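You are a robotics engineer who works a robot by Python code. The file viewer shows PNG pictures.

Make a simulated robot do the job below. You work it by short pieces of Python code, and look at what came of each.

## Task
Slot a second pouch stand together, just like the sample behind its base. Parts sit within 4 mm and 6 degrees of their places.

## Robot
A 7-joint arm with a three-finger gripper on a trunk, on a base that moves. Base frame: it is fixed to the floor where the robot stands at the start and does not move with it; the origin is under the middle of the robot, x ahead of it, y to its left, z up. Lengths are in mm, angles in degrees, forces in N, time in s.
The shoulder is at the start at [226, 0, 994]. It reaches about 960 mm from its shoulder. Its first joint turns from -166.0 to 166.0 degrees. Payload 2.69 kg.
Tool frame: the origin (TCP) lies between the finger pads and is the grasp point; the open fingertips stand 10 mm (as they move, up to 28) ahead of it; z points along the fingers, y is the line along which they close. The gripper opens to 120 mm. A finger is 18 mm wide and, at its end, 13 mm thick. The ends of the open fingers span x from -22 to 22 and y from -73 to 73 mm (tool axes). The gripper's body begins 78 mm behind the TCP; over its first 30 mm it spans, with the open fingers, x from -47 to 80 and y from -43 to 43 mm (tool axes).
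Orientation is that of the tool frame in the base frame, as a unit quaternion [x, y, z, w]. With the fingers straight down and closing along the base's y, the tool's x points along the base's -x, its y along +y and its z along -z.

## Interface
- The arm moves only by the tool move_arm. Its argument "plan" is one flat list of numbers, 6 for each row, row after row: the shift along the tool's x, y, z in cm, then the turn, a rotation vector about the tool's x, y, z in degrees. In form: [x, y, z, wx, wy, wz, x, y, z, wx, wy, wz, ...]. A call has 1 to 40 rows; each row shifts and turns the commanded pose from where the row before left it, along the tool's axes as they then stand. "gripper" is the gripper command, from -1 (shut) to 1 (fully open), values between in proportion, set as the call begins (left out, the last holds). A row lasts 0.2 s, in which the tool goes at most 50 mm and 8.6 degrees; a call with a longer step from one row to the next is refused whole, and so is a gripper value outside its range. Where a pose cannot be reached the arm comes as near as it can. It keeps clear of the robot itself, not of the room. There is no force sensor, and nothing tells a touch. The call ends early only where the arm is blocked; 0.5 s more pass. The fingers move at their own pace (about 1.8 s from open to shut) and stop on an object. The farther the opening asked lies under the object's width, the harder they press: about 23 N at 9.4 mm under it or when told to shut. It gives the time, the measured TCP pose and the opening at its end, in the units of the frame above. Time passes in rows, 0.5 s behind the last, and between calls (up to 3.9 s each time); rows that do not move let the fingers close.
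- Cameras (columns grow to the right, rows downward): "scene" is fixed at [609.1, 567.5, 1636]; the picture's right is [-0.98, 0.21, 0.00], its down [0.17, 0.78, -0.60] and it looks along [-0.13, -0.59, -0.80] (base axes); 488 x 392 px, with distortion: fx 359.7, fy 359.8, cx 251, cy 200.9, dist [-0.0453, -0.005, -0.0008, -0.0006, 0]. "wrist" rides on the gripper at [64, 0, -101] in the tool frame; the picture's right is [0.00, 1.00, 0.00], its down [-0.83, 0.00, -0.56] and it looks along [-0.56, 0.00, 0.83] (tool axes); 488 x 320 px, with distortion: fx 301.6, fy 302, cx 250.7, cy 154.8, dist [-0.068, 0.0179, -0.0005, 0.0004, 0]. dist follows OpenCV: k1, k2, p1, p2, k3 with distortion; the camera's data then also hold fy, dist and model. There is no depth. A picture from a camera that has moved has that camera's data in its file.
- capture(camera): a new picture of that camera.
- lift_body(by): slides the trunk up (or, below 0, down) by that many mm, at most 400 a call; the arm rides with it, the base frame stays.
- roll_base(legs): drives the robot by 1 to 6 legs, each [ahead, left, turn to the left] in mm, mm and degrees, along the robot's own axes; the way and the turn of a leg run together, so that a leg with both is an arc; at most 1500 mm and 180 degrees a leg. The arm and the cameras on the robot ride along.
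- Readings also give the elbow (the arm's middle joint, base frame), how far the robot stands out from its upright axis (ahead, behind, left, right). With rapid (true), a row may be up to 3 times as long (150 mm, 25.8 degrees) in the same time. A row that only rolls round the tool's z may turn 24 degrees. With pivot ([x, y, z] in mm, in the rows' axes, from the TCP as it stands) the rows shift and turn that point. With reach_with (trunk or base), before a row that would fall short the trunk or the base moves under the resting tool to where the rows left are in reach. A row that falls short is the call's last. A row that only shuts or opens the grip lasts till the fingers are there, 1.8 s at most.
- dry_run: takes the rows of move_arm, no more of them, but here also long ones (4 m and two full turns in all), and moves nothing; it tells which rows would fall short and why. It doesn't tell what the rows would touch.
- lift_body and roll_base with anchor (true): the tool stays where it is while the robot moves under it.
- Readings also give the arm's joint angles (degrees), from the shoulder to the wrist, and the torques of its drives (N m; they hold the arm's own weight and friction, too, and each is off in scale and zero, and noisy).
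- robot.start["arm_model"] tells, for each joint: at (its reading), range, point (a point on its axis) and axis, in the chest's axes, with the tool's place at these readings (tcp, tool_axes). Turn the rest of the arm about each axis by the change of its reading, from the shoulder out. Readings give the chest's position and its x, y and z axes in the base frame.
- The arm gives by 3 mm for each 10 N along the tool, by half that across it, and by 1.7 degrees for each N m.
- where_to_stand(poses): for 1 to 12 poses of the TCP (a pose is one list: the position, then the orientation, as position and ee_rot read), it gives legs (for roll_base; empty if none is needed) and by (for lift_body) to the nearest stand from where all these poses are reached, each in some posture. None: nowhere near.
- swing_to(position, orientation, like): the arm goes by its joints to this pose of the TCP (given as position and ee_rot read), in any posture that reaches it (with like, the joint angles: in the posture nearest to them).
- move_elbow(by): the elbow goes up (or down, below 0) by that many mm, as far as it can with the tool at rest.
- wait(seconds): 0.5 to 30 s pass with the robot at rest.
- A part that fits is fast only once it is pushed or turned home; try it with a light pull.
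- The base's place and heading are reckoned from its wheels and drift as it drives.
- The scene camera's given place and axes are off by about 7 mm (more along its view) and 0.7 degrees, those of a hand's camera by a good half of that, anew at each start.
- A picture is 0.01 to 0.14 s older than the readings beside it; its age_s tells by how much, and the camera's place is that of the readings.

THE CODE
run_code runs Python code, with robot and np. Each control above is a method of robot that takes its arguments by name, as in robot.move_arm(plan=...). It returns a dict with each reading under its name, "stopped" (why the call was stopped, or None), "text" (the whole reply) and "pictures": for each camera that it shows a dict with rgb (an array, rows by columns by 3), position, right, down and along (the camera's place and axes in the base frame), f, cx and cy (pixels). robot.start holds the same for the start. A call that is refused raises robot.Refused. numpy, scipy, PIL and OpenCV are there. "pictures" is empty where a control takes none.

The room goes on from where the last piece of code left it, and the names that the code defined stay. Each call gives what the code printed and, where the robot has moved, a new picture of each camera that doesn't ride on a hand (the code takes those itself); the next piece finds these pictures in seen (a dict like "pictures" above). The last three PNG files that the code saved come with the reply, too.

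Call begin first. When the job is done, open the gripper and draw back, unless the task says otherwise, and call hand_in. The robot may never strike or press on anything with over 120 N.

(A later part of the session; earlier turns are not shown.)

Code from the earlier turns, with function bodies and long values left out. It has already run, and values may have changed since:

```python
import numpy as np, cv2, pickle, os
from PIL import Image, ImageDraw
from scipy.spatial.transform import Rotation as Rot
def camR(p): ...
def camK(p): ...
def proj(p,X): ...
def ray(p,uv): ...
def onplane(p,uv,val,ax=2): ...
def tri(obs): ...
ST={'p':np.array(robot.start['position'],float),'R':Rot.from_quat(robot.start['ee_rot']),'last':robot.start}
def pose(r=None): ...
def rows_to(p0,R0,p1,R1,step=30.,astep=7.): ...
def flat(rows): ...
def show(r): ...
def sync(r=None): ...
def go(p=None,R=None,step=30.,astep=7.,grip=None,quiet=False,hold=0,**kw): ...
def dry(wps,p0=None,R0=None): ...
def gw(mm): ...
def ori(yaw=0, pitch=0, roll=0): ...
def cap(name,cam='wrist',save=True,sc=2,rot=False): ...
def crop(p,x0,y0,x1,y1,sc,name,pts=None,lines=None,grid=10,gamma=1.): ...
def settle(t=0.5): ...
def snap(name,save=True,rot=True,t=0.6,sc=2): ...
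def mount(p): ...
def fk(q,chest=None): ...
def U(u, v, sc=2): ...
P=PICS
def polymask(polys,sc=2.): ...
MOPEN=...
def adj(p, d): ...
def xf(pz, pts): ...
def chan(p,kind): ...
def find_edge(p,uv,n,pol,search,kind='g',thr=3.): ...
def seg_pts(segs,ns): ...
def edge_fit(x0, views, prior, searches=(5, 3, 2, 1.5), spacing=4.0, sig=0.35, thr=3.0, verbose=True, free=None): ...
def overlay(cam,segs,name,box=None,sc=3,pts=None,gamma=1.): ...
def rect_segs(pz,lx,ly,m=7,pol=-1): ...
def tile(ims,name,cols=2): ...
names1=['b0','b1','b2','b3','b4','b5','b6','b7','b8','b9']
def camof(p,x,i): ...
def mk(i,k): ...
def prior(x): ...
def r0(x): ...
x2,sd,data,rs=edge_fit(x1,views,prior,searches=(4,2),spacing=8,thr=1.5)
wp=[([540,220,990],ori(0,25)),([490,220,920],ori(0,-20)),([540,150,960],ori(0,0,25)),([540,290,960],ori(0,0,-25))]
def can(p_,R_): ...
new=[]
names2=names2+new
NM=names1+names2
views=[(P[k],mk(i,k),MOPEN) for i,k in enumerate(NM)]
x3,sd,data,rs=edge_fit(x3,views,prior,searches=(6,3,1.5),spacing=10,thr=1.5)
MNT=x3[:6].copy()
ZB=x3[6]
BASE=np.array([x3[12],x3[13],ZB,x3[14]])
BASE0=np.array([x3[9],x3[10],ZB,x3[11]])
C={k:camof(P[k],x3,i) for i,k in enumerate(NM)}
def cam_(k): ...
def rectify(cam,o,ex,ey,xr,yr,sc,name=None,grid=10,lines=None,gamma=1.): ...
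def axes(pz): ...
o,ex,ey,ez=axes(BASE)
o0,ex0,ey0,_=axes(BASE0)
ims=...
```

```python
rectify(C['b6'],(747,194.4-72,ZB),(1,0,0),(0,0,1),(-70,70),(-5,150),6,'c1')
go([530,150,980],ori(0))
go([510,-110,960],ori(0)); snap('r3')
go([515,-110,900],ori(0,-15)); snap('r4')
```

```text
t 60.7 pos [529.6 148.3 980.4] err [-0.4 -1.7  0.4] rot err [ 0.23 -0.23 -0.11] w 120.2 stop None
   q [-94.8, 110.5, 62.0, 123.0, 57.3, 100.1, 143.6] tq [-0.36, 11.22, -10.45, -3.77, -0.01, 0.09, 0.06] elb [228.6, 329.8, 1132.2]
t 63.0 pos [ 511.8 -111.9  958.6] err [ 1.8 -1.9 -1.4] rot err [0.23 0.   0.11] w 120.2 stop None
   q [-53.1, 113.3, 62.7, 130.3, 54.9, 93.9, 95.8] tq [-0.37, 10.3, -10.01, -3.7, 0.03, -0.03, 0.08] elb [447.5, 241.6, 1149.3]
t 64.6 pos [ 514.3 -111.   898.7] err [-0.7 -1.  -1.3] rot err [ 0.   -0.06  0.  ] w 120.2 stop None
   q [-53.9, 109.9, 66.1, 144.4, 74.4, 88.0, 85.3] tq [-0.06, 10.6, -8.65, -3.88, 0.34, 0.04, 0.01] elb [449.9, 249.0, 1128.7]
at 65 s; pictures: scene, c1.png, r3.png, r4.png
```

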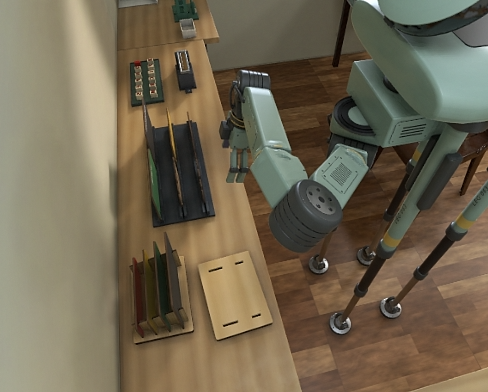

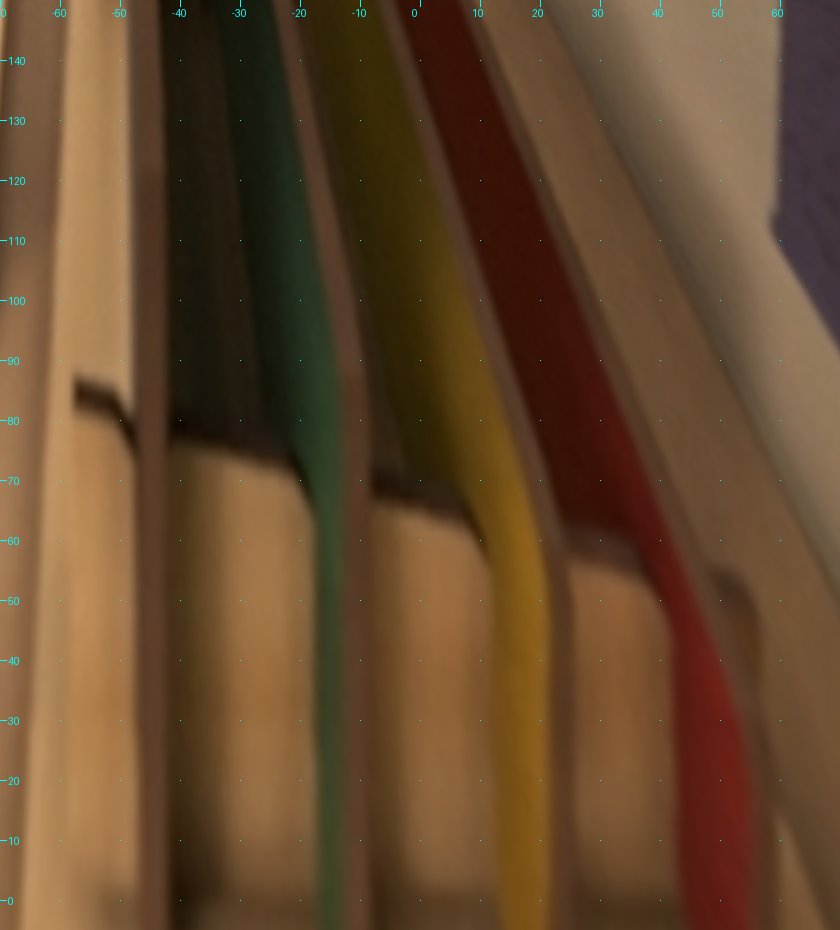

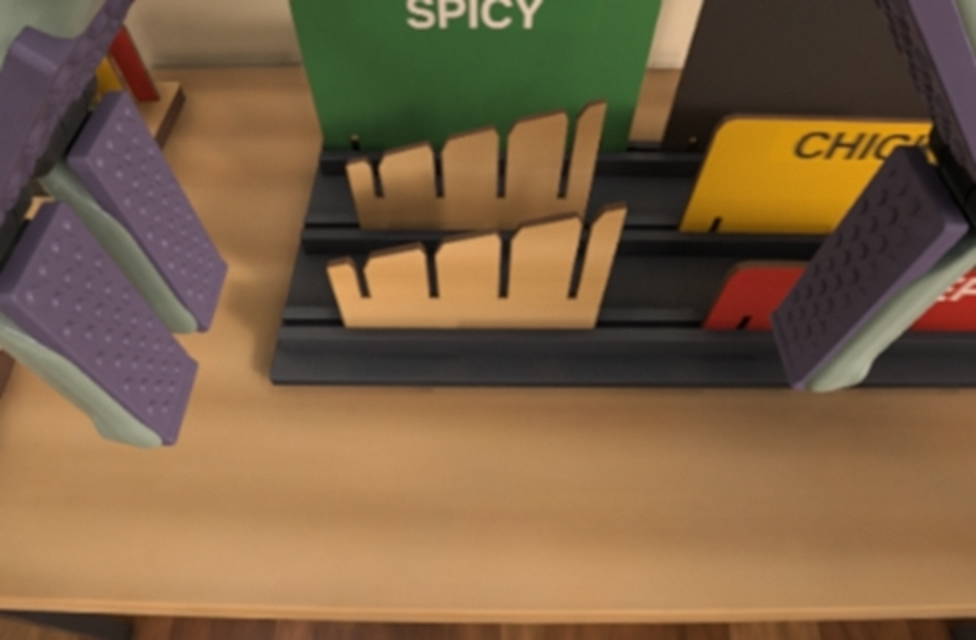

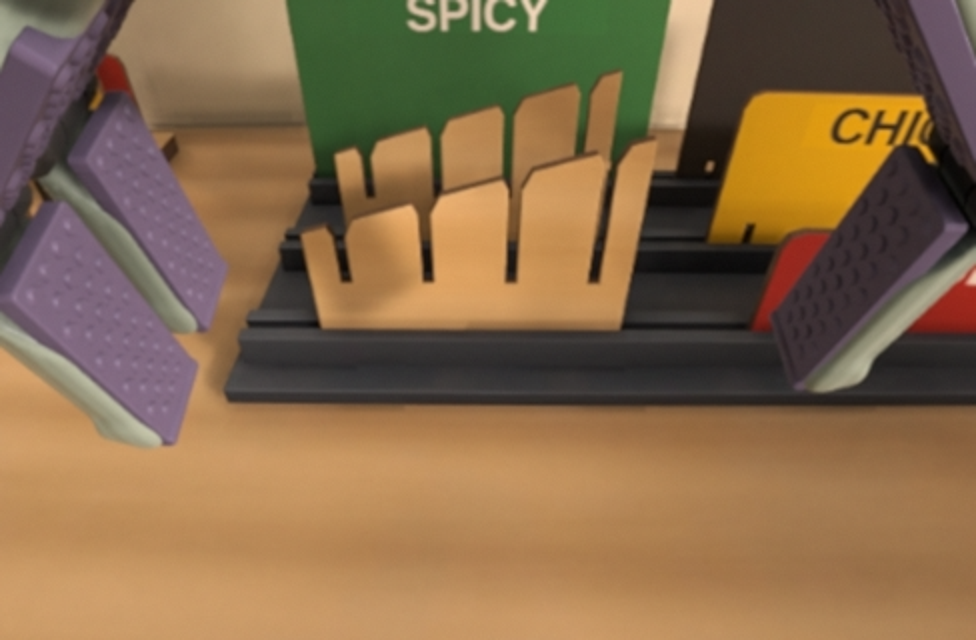

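```python
go([520,-110,990],ori(0))
go([610,-130,1000],ori(90)); snap('r5')
go([610,-130,945],ori(90)); snap('r6')
for nm,o_ in dict(c1_slot2=[('r3',434,297),('r4',428,282),('r2',441,348)],c1_slot3=[('r3',504,297),('r4',511,282),('r2',498,348)],c1_tall=[('r3',627,207),('r4',657,138),('r2',595,284)],c1_low=[('r3',327,265),('r4',302,233),('r2',355,324)],
 c2_slot1=[('r3',379,197),('r4',371,197),('r2',392,259)],c2_tall=[('r3',607,102),('r4',623,72),('r2',583,191)],c2_low=[('r3',346,163),('r4',334,154),('r2',367,234)]).items():
    print(nm,tri([(cam_(k),U(u,v)) for k,u,v in o_]))
```

```text
t 66.4 pos [ 522.6 -111.   989.4] err [ 2.6 -1.  -0.6] rot err [-0.23  0.23  0.  ] w 120.2 stop None
   q [-50.9, 111.4, 59.0, 125.6, 53.9, 100.1, 95.9] tq [-0.4, 11.13, -10.38, -3.65, -0.02, 0.1, -0.01] elb [459.4, 234.8, 1143.8]
t 69.4 pos [ 610.5 -132.9 1001. ] err [ 0.5 -2.9  1. ] rot err [-0.24  0.08  0.  ] w 120.2 stop None
   q [-43.4, 114.5, 68.4, 109.4, 59.1, 100.1, 16.4] tq [-0.46, 13.52, -11.22, -3.41, -0.1, -0.07, 0.03] elb [482.1, 195.8, 1154.3]
t 70.8 pos [ 609.5 -131.8  945.7] err [-0.5 -1.8  0.7] rot err [-0.32  0.   -0.16] w 120.2 stop None
   q [-43.9, 110.9, 73.2, 114.9, 63.8, 95.3, 14.8] tq [-0.57, 13.76, -12.16, -3.25, -0.09, 0.08, 0.07] elb [488.3, 204.7, 1135.8]
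c1_slot2 (array([600.07, -89.88, 847.29]), [0.20885636052127393, 0.20518641131845322, 0.1890588498249843])
c1_slot3 (array([ 600.43, -119.87,  847.16]), [0.3418900908729105, 0.6858376085649541, 0.2937526868376881])
c1_tall (array([ 601.54, -162.29,  900.94]), [0.7703862314944674, 1.0754814070807843, 0.5965310721395032])
c1_low (array([601.87, -47.34, 866.63]), [0.4288899456834972, 0.3027754981599551, 0.20151267573003429])
c2_slot1 (array([661.21, -59.71, 847.12]), [0.42137985925146815, 0.9199716956822991, 0.814574591672106])
c2_tall (array([ 662.66, -162.61,  900.57]), [0.235732874667698, 0.3727881324085623, 0.42296580779002557])
c2_low (array([663.25, -46.74, 866.49]), [0.07766426944413975, 0.05911895867908964, 0.06821719275600657])
at 71 s; pictures: scene, r5.png, r6.png
```

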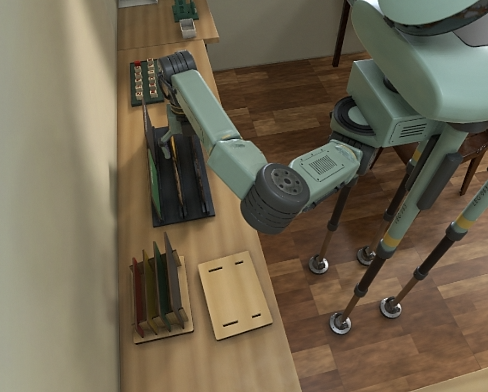

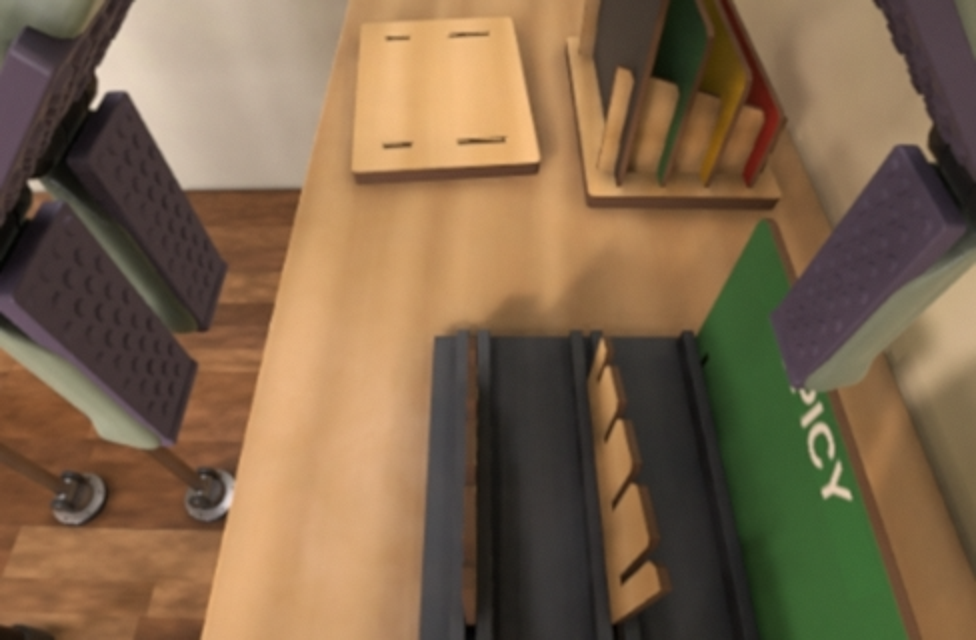

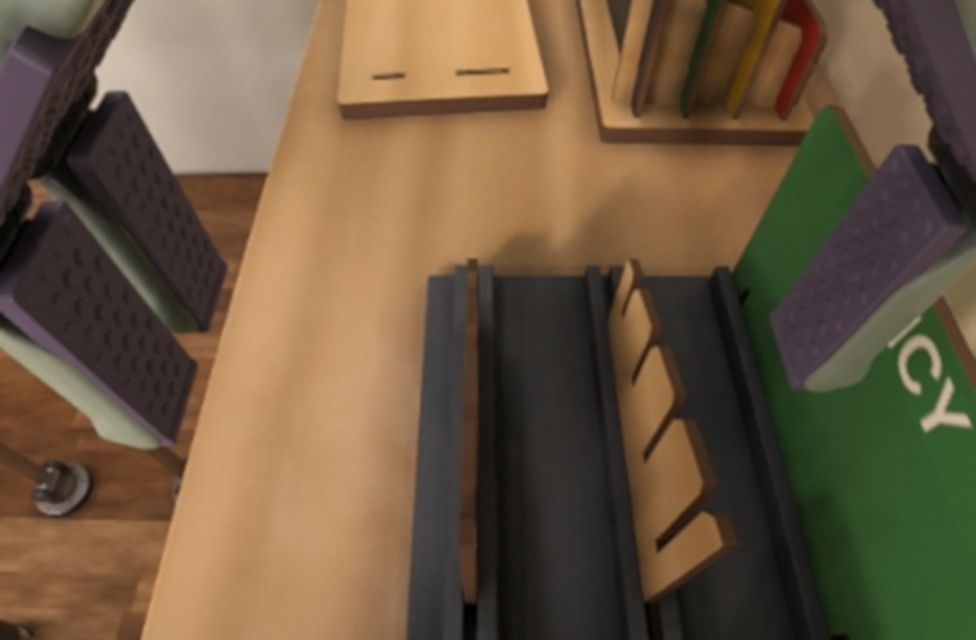

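```python
a=rectify(cam_('r4'),(600.3,-104.8,817),(0,-1,0),(0,0,1),(-70,70),(0,95),7)
b=rectify(cam_('r3'),(661.2,-104.8,817),(0,-1,0),(0,0,1),(-70,70),(0,95),7)
c=rectify(cam_('r6'),(661.2,-104.8,817),(0,-1,0),(0,0,1),(-70,70),(0,95),7)
d=rectify(cam_('r5'),(747,194.4-72,ZB),(-1,0,0),(0,0,1),(-70,70),(0,95),7)
tile([a,b,c,d],'c1',2)
```

```text
at 71 s; pictures: c1.png
```

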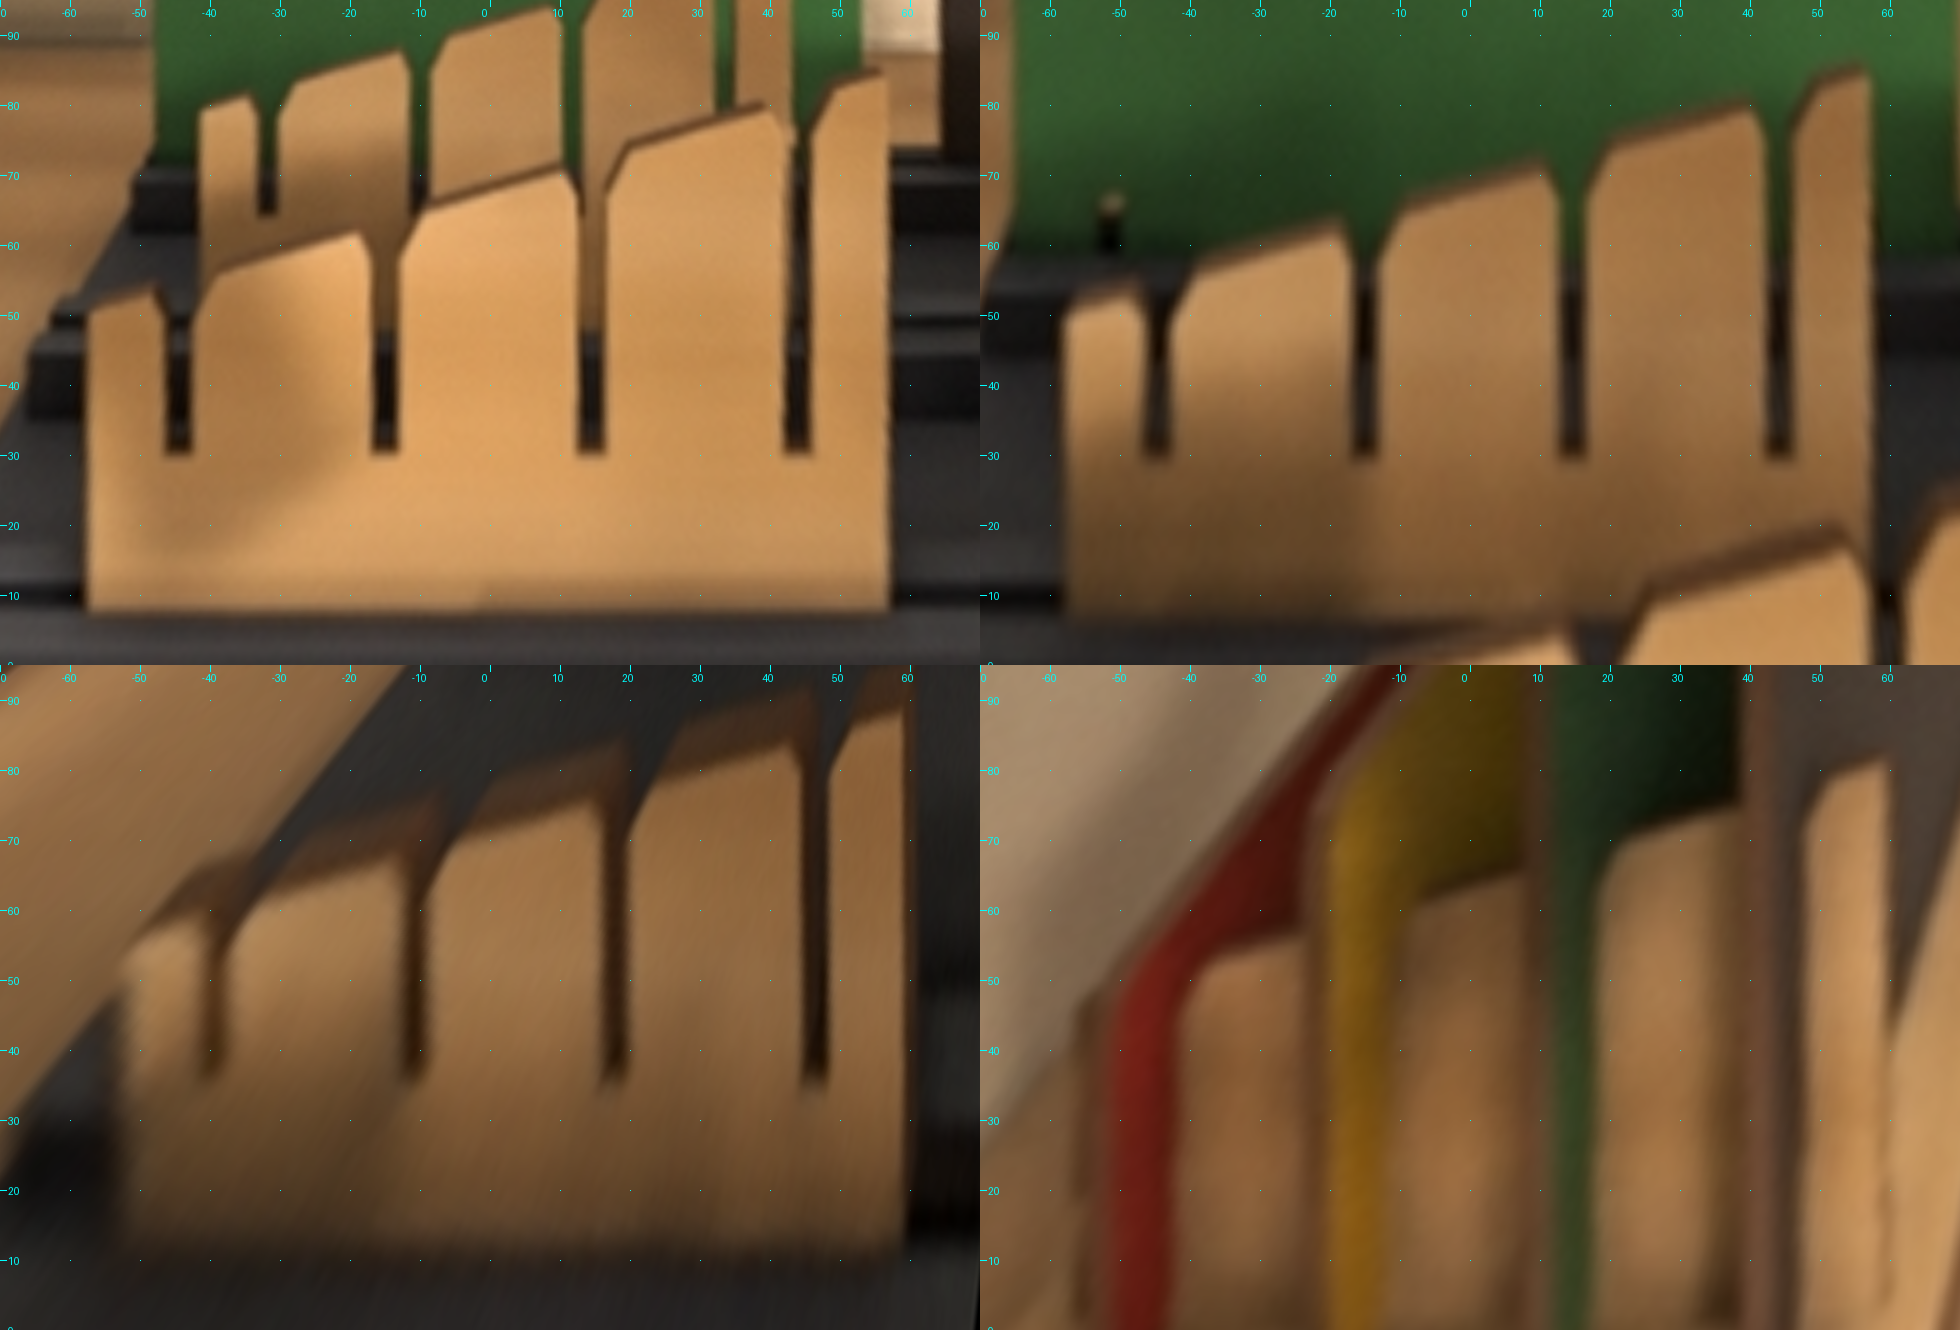

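```python
RB=(1.,0.,-1.)
# comb frame: x towards the tall end, y across, z up from the shoulder
CP=dict(W=57.3,pitch=29.5,s=4.3,zs=28.,h0=64.8,sl=0.292,t=4.)
def ctop(u,c=None): c=c or CP; return c['h0']+c['sl']*u
def comb_face(T,side,c=None,zmin=10,kind='g',top=True,ends=True,bottoms=True):
    # outline of the face at y=side*t/2; polarity: face brighter than its surroundings
    c=c or CP; y=side*c['t']/2; L=[]; W=c['W']; s=c['s']/2
    cs=[(i-1.5)*c['pitch'] for i in range(4)]
    if ends: L+=[((-W,zmin),(-W,ctop(-W,c)-2)),((W,ctop(W,c)-2),(W,zmin))]
    for u in cs:
        L+=[((u-s,ctop(u,c)-8),(u-s,c['zs']+2)),((u+s,c['zs']+2),(u+s,ctop(u,c)-8))]
        if bottoms: L+=[((u-1,c['zs']),(u+1,c['zs']))]
    e=[-W-4.5]+cs+[W+4.5]
    if top:
        for a,b in zip(e[:-1],e[1:]): L+=[((a+6.5,ctop(a+6.5,c)),(b-6,ctop(b-6,c)))]
    return [(T((a[0],y,a[1])),T((b[0],y,b[1])),-side,kind) for a,b in L]
def Tof(pz):
    R=Rot.from_euler('z',pz[3],degrees=True)
    if len(pz)>4: R=R*Rot.from_rotvec(np.radians([pz[4],pz[5],0]))
    M=R.as_matrix(); o=np.array(pz[:3],float)
    return lambda q: M@np.array(q,float)+o
def comb_top(T,c=None,kind=RB,u0=-55,u1=55,pol=1):
    c=c or CP; out=[]; cs=[(i-1.5)*c['pitch'] for i in range(4)]; e=[-c['W']-4.5]+cs+[c['W']+4.5]
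    for a,b in zip(e[:-1],e[1:]):
        a=max(a+6,u0);b=min(b-6,u1)
        if b-a>1:
            for sd in (1,-1): out.append((T((a,sd*c['t']/2,ctop(a,c))),T((b,sd*c['t']/2,ctop(b,c))),sd*pol,kind))
    return out
keys=['r2','r3','r4','r5','r6']
def unpack(x): return dict(W=x[12],pitch=x[13],s=x[14],zs=28.,h0=x[15],sl=x[16],t=x[17])
def mkc(i,k):
    def f(x):
        c=unpack(x); cam=adj(P[k],MNT+x[18+6*i:24+6*i]); T1,T2=Tof(x[:6]),Tof(x[6:12])
        if k in('r2','r3'): s=comb_face(T1,-1,c)+comb_face(T2,-1,c,zmin=25)
        elif k=='r4': s=comb_face(T1,-1,c)+[q for q in comb_face(T2,-1,c,zmin=42,bottoms=False)[:2]]+comb_face(T2,-1,c)[-5:]
        else: s=comb_top(T1,c)+comb_face(T2,-1,c,ends=False,bottoms=False)
        return cam,s
    return f
xc=np.r_[602.3,-104.6,819.2,-90,0,0,662.6,-104.6,819.2,-90,0,0,57.3,29.5,4.3,64.8,.292,4.,np.zeros(30)]
vw=[(P[k],mkc(i,k),MOPEN) for i,k in enumerate(keys)]
pc=lambda x:np.r_[(x[18:].reshape(-1,6)/[.6,.6,.6,.06,.06,.06]).ravel(),x[[4,10]]/2,x[[5,11]]/.5]
xc,sd,data,rs=edge_fit(xc,vw,pc,searches=(3,2,1.5),spacing=3)
print(xc[:18]);print(sd[:18]); print(xc[16]); print(xc[18:].reshape(-1,6))
tile([overlay(*vw[i][1](xc),None,box=b,sc=4,pts=data[i][2]) for i,b in [(1,(150,130,350,290)),(2,(150,130,350,290)),(3,(120,0,320,180)),(4,(100,10,300,200))]],'c1',2)
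```

```text
fit n/rms [(256, 0.12), (256, 0.1), (168, 0.23), (134, 0.17), (131, 0.2)]
[ 604.3  -104.6   817.09  -89.94    0.17   -0.03  665.84 -104.56  817.13  -90.11    0.12   -0.1    58.03   29.88    3.92   65.87    0.3     4.42]
[0.51 0.33 0.68 0.11 0.29 0.11 0.6  0.36 0.71 0.13 0.26 0.14 0.17 0.09 0.06 0.24 0.   0.1 ]
0.2979482598899473
[[ 0.22  0.1   0.51 -0.01  0.01  0.01]
 [ 0.02  0.45  0.12 -0.03  0.    0.01]
 [-0.1  -0.57 -0.44  0.02 -0.01 -0.01]
 [ 0.32 -0.16 -0.39  0.01  0.    0.01]
 [-0.21  0.23  0.03 -0.01  0.02 -0.02]]
at 71 s; pictures: c1.png
```

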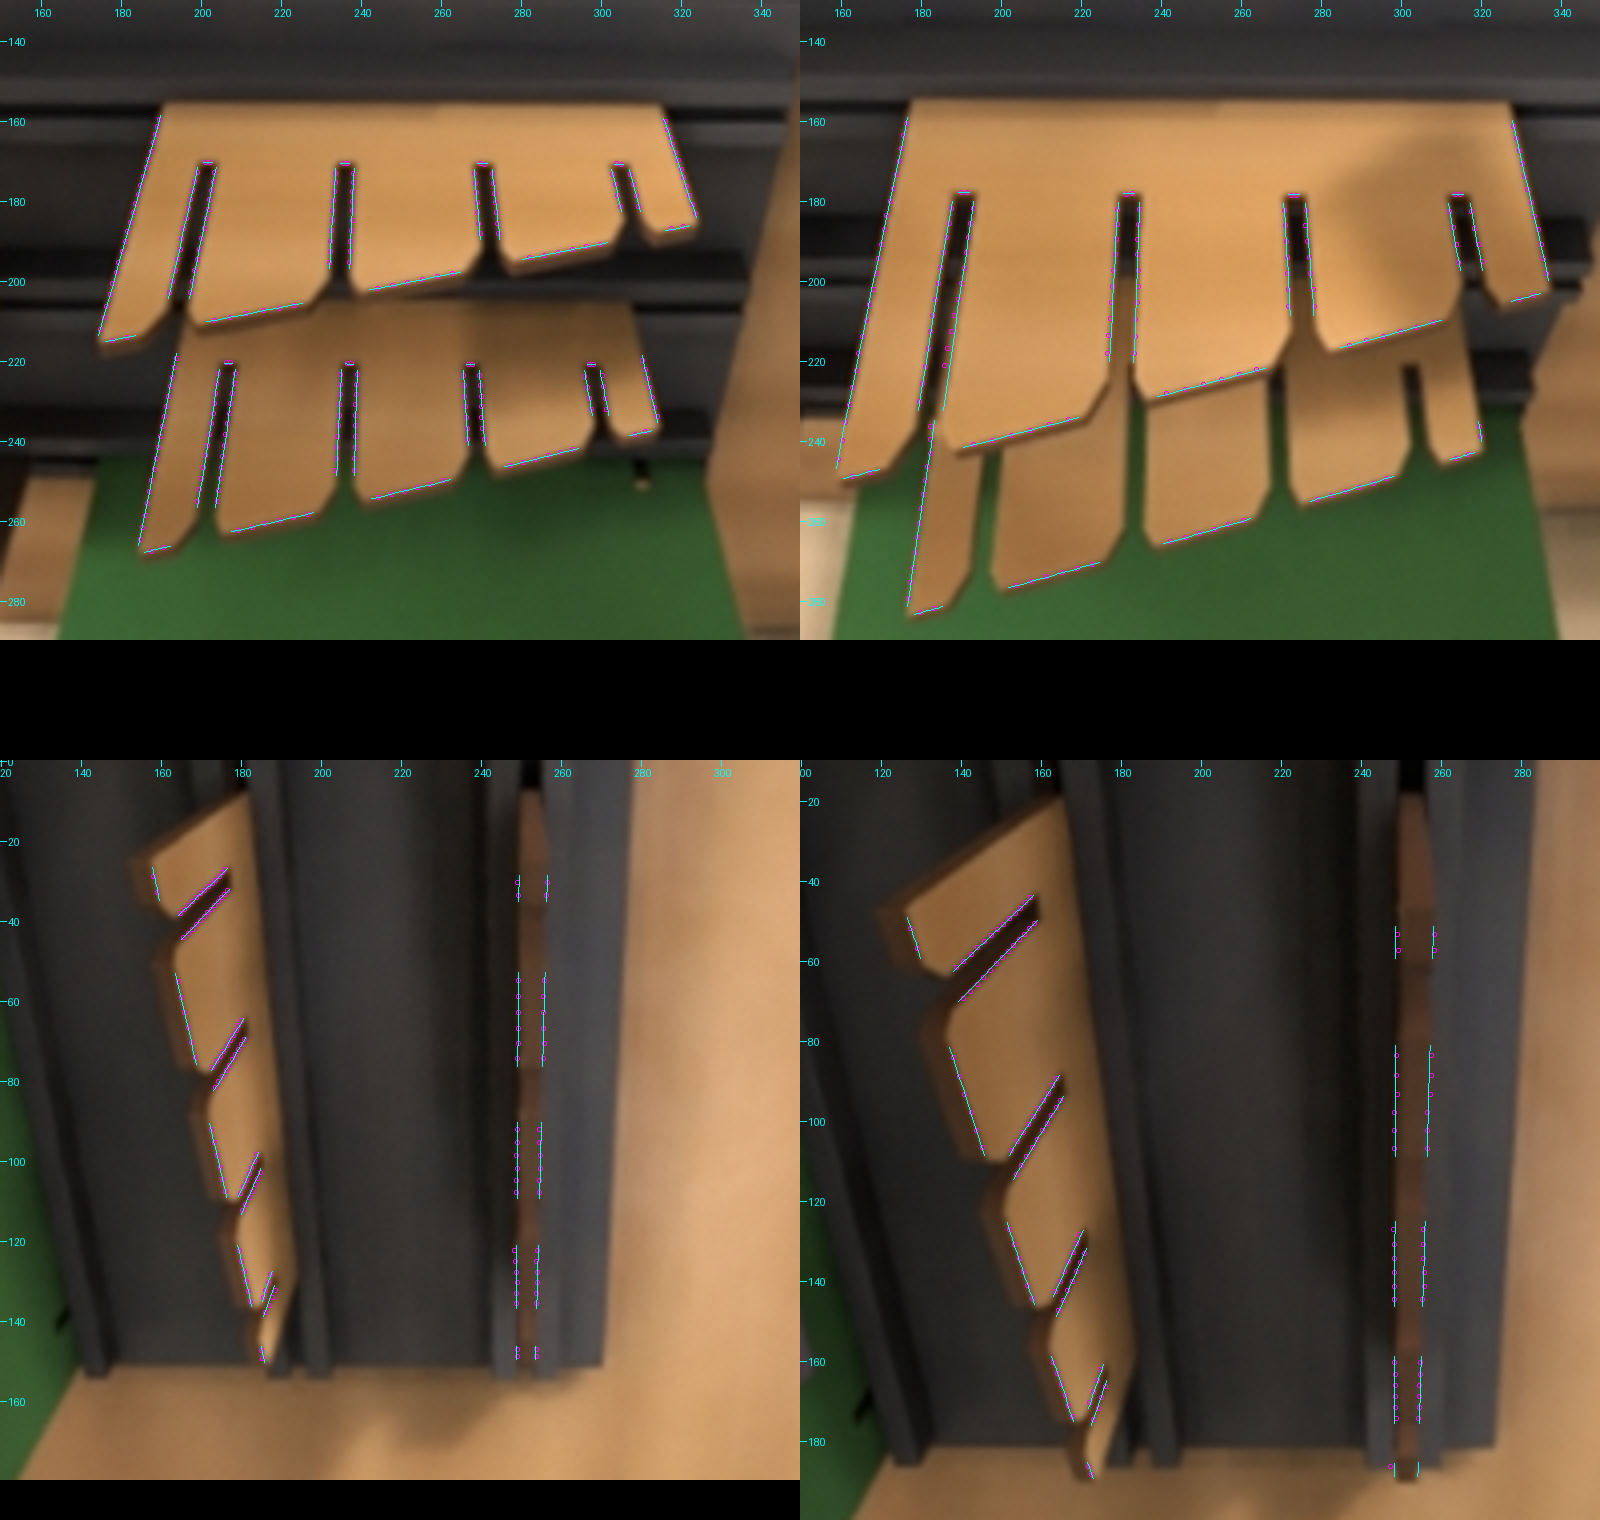

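```python
CP=dict(W=58.,pitch=30.,s=4.0,zs=28.,h0=66.,sl=0.298,t=4.2); COMB1=xc[:6].copy(); COMB2=xc[6:12].copy()
def grip(mm,rows=3):
    r=robot.move_arm(plan=[0.]*6*rows,gripper=gw(mm)); ST['last']=r; show(r); return r
go([604.3,-128,965],ori(90))
grip(0,8); snap('g0',rot=False)
s=robot.capture(camera='scene')['pictures']['scene']
grip(30,5); snap('g30',rot=False)
ms=[mount(adj(P[k],MNT)) for k in P if 'tcp' in P[k] and k!='w0']
MP=np.mean([m[0] for m in ms],0); MR=Rot.from_rotvec([m[1].as_rotvec() for m in ms]).mean()
print(MP,np.std([m[0] for m in ms],0),MR.as_matrix().T)
def toolcam(p):
    q=dict(p); q['position']=MP.copy(); q['right'],q['down'],q['along']=MR.as_matrix().T; return q
def tcp_of(cam):
    R=Rot.from_matrix(camR(cam).T)*MR.inv(); return cam['position']-R.apply(MP),R
tc=toolcam(P['g0'])
overlay(tc,[((22,0,-30),(22,0,28)),((-22,0,28),(22,0,28)),((9,0,-30),(9,0,28)),((22,-15,28),(22,15,28)),((22,-15,0),(22,15,0))],'c1',box=(150,40,350,300),sc=4)
```

```text
t 72.0 pos [ 604.5 -128.6  966.3] err [ 0.2 -0.6  1.3] rot err [-0.41 -0.08 -0.16] w 120.2 stop None
   q [-44.6, 112.2, 70.7, 114.1, 61.6, 96.9, 14.9] tq [0.08, 12.65, -11.42, -3.41, -0.01, 0.04, 0.04] elb [487.5, 208.7, 1141.4]
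t 75.2 pos [ 604.3 -128.7  966.5] err [ 0.  -0.7  1.5] rot err [-0.24 -0.08 -0.16] w 0.0 stop None
   q [-44.5, 112.2, 70.7, 114.1, 61.6, 97.0, 14.9] tq [-0.29, 13.12, -11.61, -3.27, 0.0, -0.02, 0.03] elb [487.5, 208.7, 1141.4]
t 77.6 pos [ 604.3 -128.7  966.4] err [ 0.  -0.7  1.4] rot err [-0.24 -0.08 -0.16] w 29.8 stop None
   q [-44.5, 112.2, 70.7, 114.1, 61.6, 97.0, 14.9] tq [-0.2, 13.03, -11.58, -3.2, 0.0, -0.01, 0.03] elb [487.5, 208.7, 1141.4]
[ 65.52   2.34 -97.28] [0.92 0.76 0.79] [[ 0.01  1.   -0.01]
 [-0.83  0.01 -0.55]
 [-0.55  0.01  0.83]]
at 78 s; pictures: scene, g0.png, g30.png, c1.png
```

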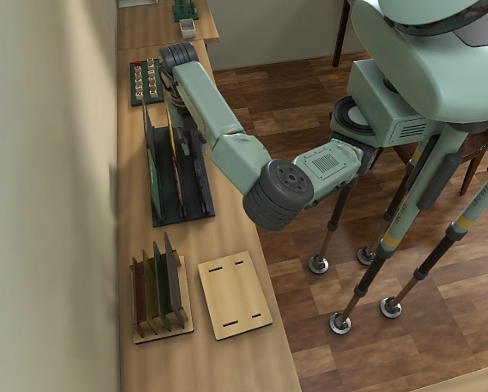

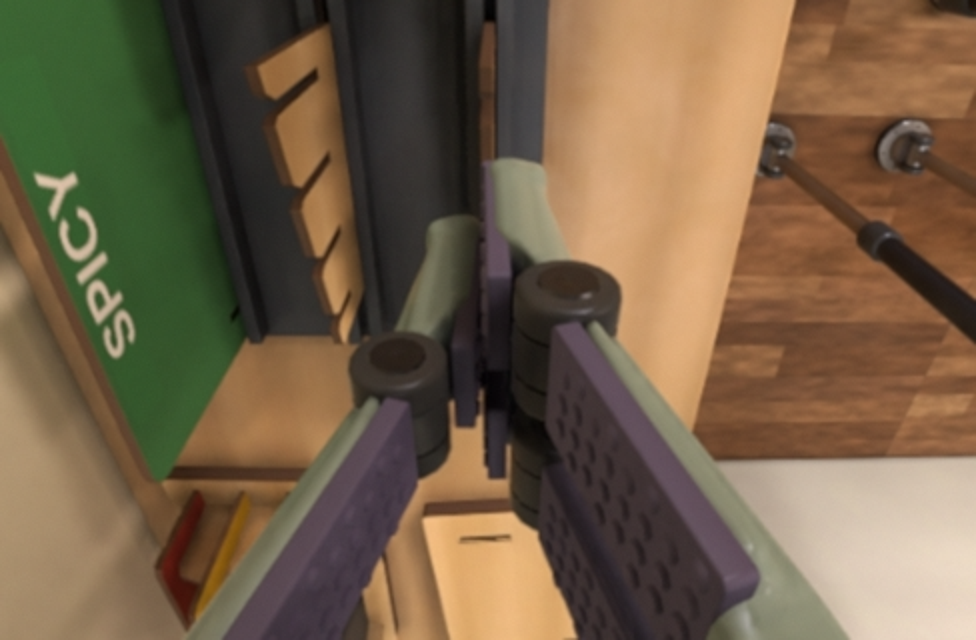

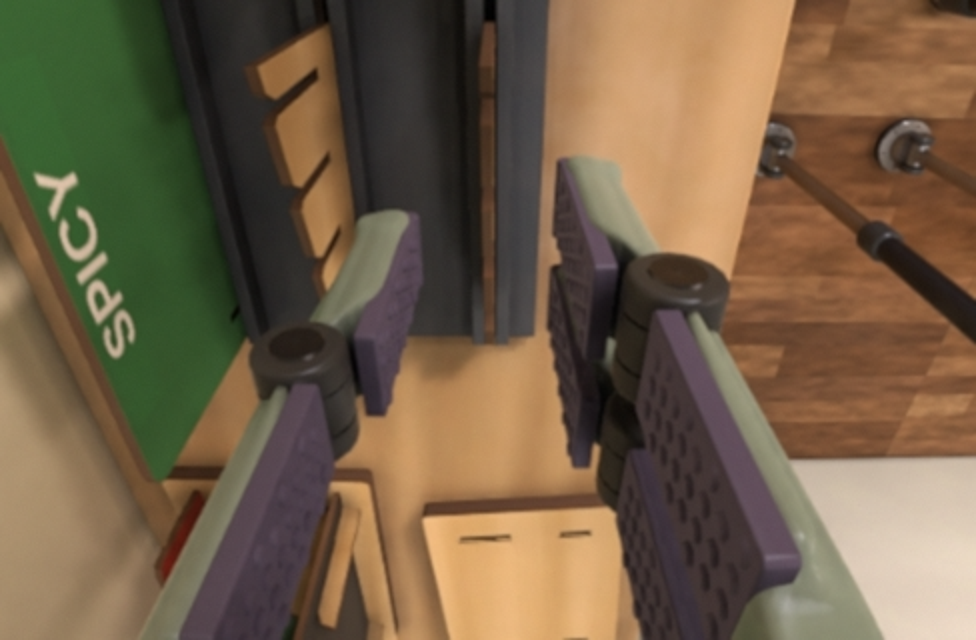

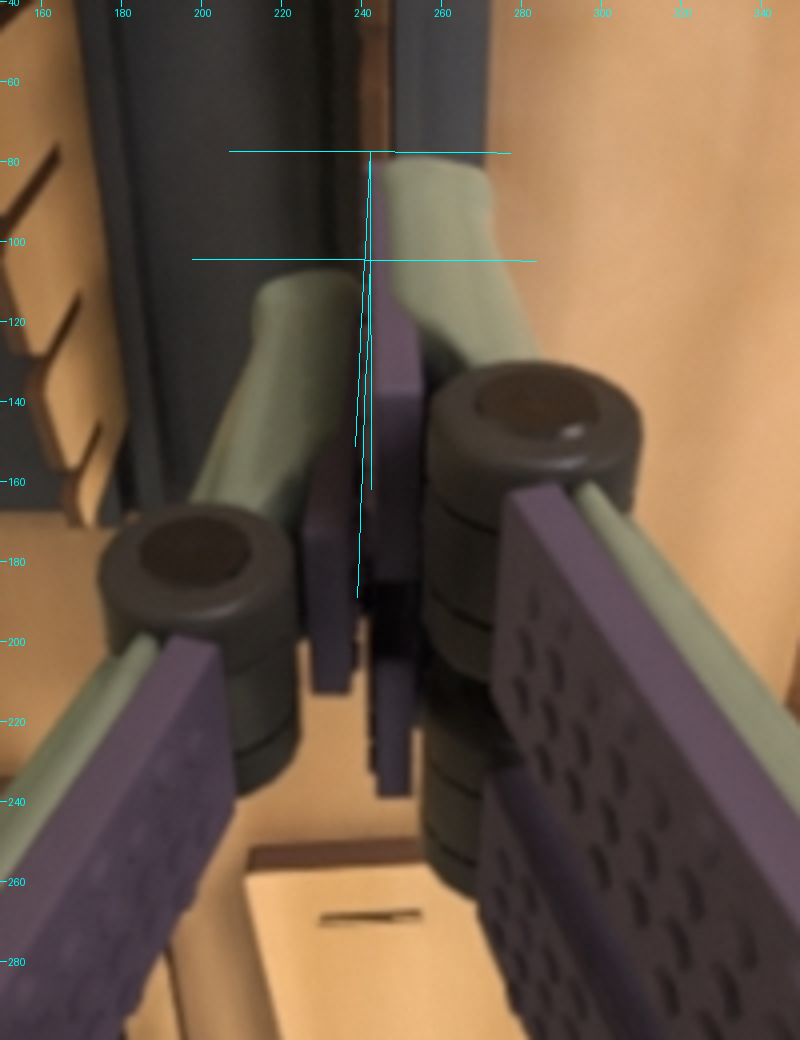

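```python
def fingermask(w):
    # rough mask of the fingers at a small opening w (mm), original pixel coordinates
    d=w*1.25
    return cv2.dilate(polymask([[(240-d,105),(210-d,105),(195-d*1.3,165),(172-d*1.6,175),(172-d*1.6,210),(85-d*1.3,320),(190-d,320),(240-d*1.4,215)],
      [(242+d,76),(275+d,76),(285+d*1.4,128),(312+d*1.6,135),(312+d*1.6,170),(430+d,320),(280+d*.7,320),(242+d,240)]],1.),np.ones((7,7),np.uint8))
def locate(k,segf,mask,sp=(1.,.1),searches=(4,2,1.5),spacing=3,thr=3.):
    f=lambda x:(adj(P[k],MNT+x),segf())
    x,sd,data,rs=edge_fit(np.zeros(6),[(P[k],f,mask)],lambda x:x/([sp[0]]*3+[sp[1]]*3),searches=searches,spacing=spacing,thr=thr)
    C[k]=f(x)[0]; p_,R_=tcp_of(C[k]); print(k,'corr',x,'TCP',p_,'vs cmd',p_-ST['p'],np.degrees((R_*ST['R'].inv()).as_rotvec()))
    return p_,R_,data[0][2]
sf=lambda: comb_top(Tof(COMB1))+comb_face(Tof(COMB2),-1,ends=False,bottoms=False)
p_,R_,e=locate('g30',sf,fingermask(30))
go([604.3-(p_[0]-ST['p'][0]),-126.6,920],step=15)
go([ST['p'][0],-126.6,882],step=10); snap('p1',rot=False)
p_,R_,e=locate('p1',sf,fingermask(30))
overlay(C['p1'],sf(),'c1',box=(40,0,360,240),sc=4,pts=e)
```

```text
fit n/rms [(104, 0.22)]
g30 corr [ 0.17 -0.17  1.24 -0.02 -0.01  0.04] TCP [ 604.02 -128.96  965.69] vs cmd [-0.28 -0.96  0.69] [-0.24  0.01 -0.12]
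t 79.4 pos [ 605.3 -127.8  920.2] err [ 0.72 -1.2   0.2 ] rot err [-0.16  0.    0.  ] w 29.8 stop None
   q [-45.0, 109.2, 75.2, 118.0, 66.0, 93.1, 13.9] tq [-0.06, 13.42, -12.09, -2.67, 0.01, -0.03, 0.01] elb [490.1, 212.5, 1119.3]
t 80.7 pos [ 605.  -127.6  882.2] err [ 0.42 -1.    0.2 ] rot err [-0.24  0.08 -0.24] w 29.8 stop None
   q [-44.9, 106.9, 79.4, 120.6, 70.0, 90.0, 12.9] tq [0.12, 13.04, -11.91, -2.72, 0.05, -0.06, -0.01] elb [492.5, 217.0, 1103.5]
fit n/rms [(93, 0.33)]
p1 corr [-0.07  0.18 -0.21 -0.    0.02 -0.02] TCP [ 604.45 -126.77  882.58] vs cmd [-0.13 -0.17  0.58] [-0.24  0.01 -0.21]
at 81 s; pictures: scene, p1.png, c1.png
```

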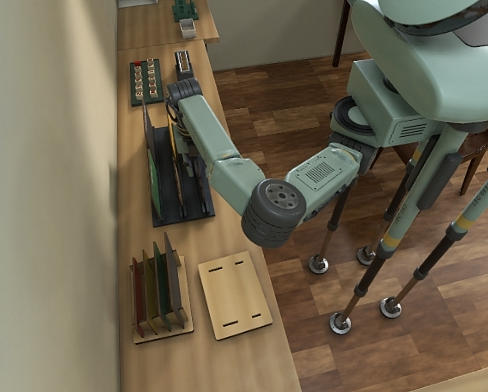

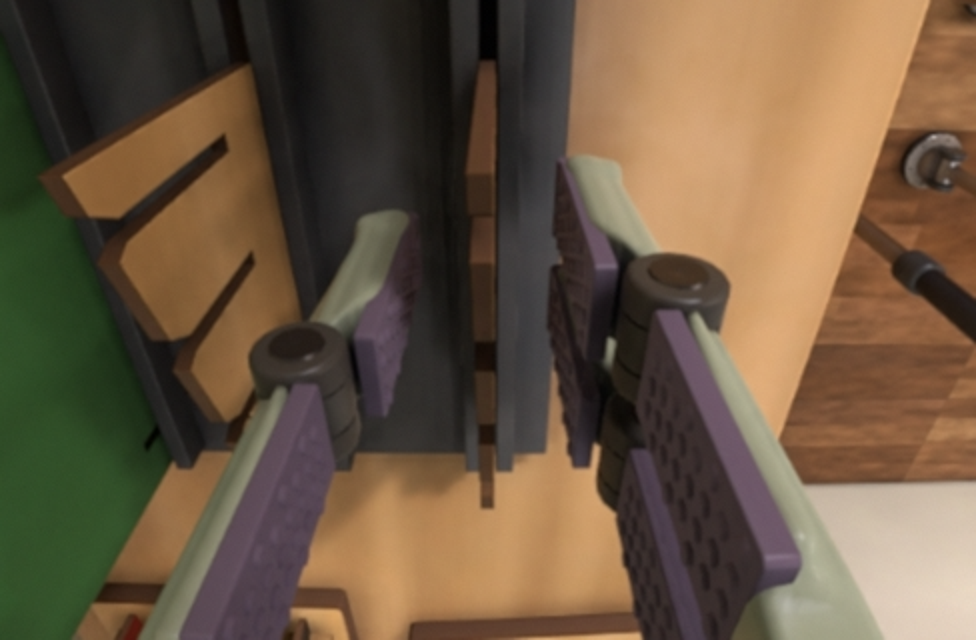

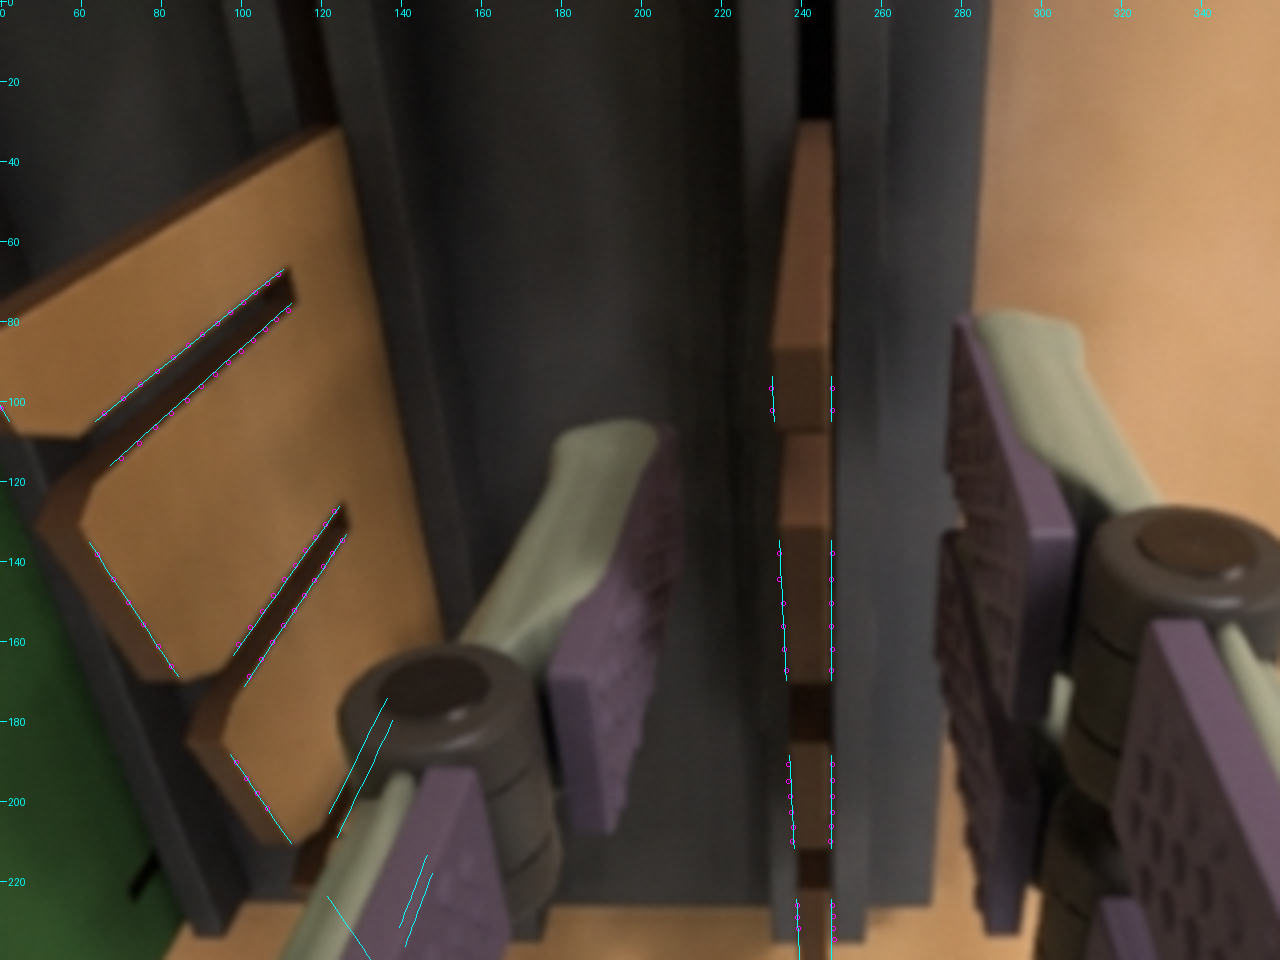

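```python
grip(8,3); grip(0,5); snap('p2',save=False)
go(ST['p']+[0,0,25],step=5); snap('p3',save=False)
go(ST['p']+[0,0,80],step=20); snap('p4',rot=False)
tile([crop(P[k],190,0,300,280,4,None) for k in ('p1','p2','p3','p4')],'c1',4)
```

```text
t 82.4 pos [ 605.1 -127.6  882.4] err [ 0.52 -1.    0.4 ] rot err [-0.16  0.   -0.24] w 7.9 stop None
   q [-44.9, 106.9, 79.3, 120.6, 70.0, 90.0, 12.9] tq [-0.32, 13.41, -12.1, -2.43, 0.01, -0.01, 0.03] elb [492.5, 217.0, 1103.5]
t 84.0 pos [ 605.1 -127.6  882.3] err [ 0.52 -1.    0.3 ] rot err [-0.16  0.   -0.16] w 4.0 stop None
   q [-44.9, 106.9, 79.3, 120.5, 70.0, 90.0, 12.9] tq [-0.33, 13.54, -12.23, -2.46, 0.06, -0.05, 0.05] elb [492.5, 217.0, 1103.5]
t 86.0 pos [ 604.1 -127.4  908.8] err [-0.48 -0.8   1.8 ] rot err [-0.24 -0.08 -0.16] w 4.0 stop None
   q [-45.0, 108.5, 76.5, 118.9, 67.2, 92.1, 13.6] tq [-0.07, 13.64, -11.95, -2.89, -0.04, 0.02, 0.08] elb [490.9, 213.8, 1117.9]
t 87.9 pos [ 604.  -127.2  987.6] err [-0.58 -0.6   0.6 ] rot err [-0.24 -0.08 -0.32] w 4.0 stop None
   q [-44.9, 113.5, 68.6, 112.4, 59.7, 98.8, 15.7] tq [0.07, 12.49, -11.22, -3.45, 0.05, 0.01, 0.03] elb [475.7, 207.2, 1149.7]
at 88 s; pictures: scene, p4.png, c1.png
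```

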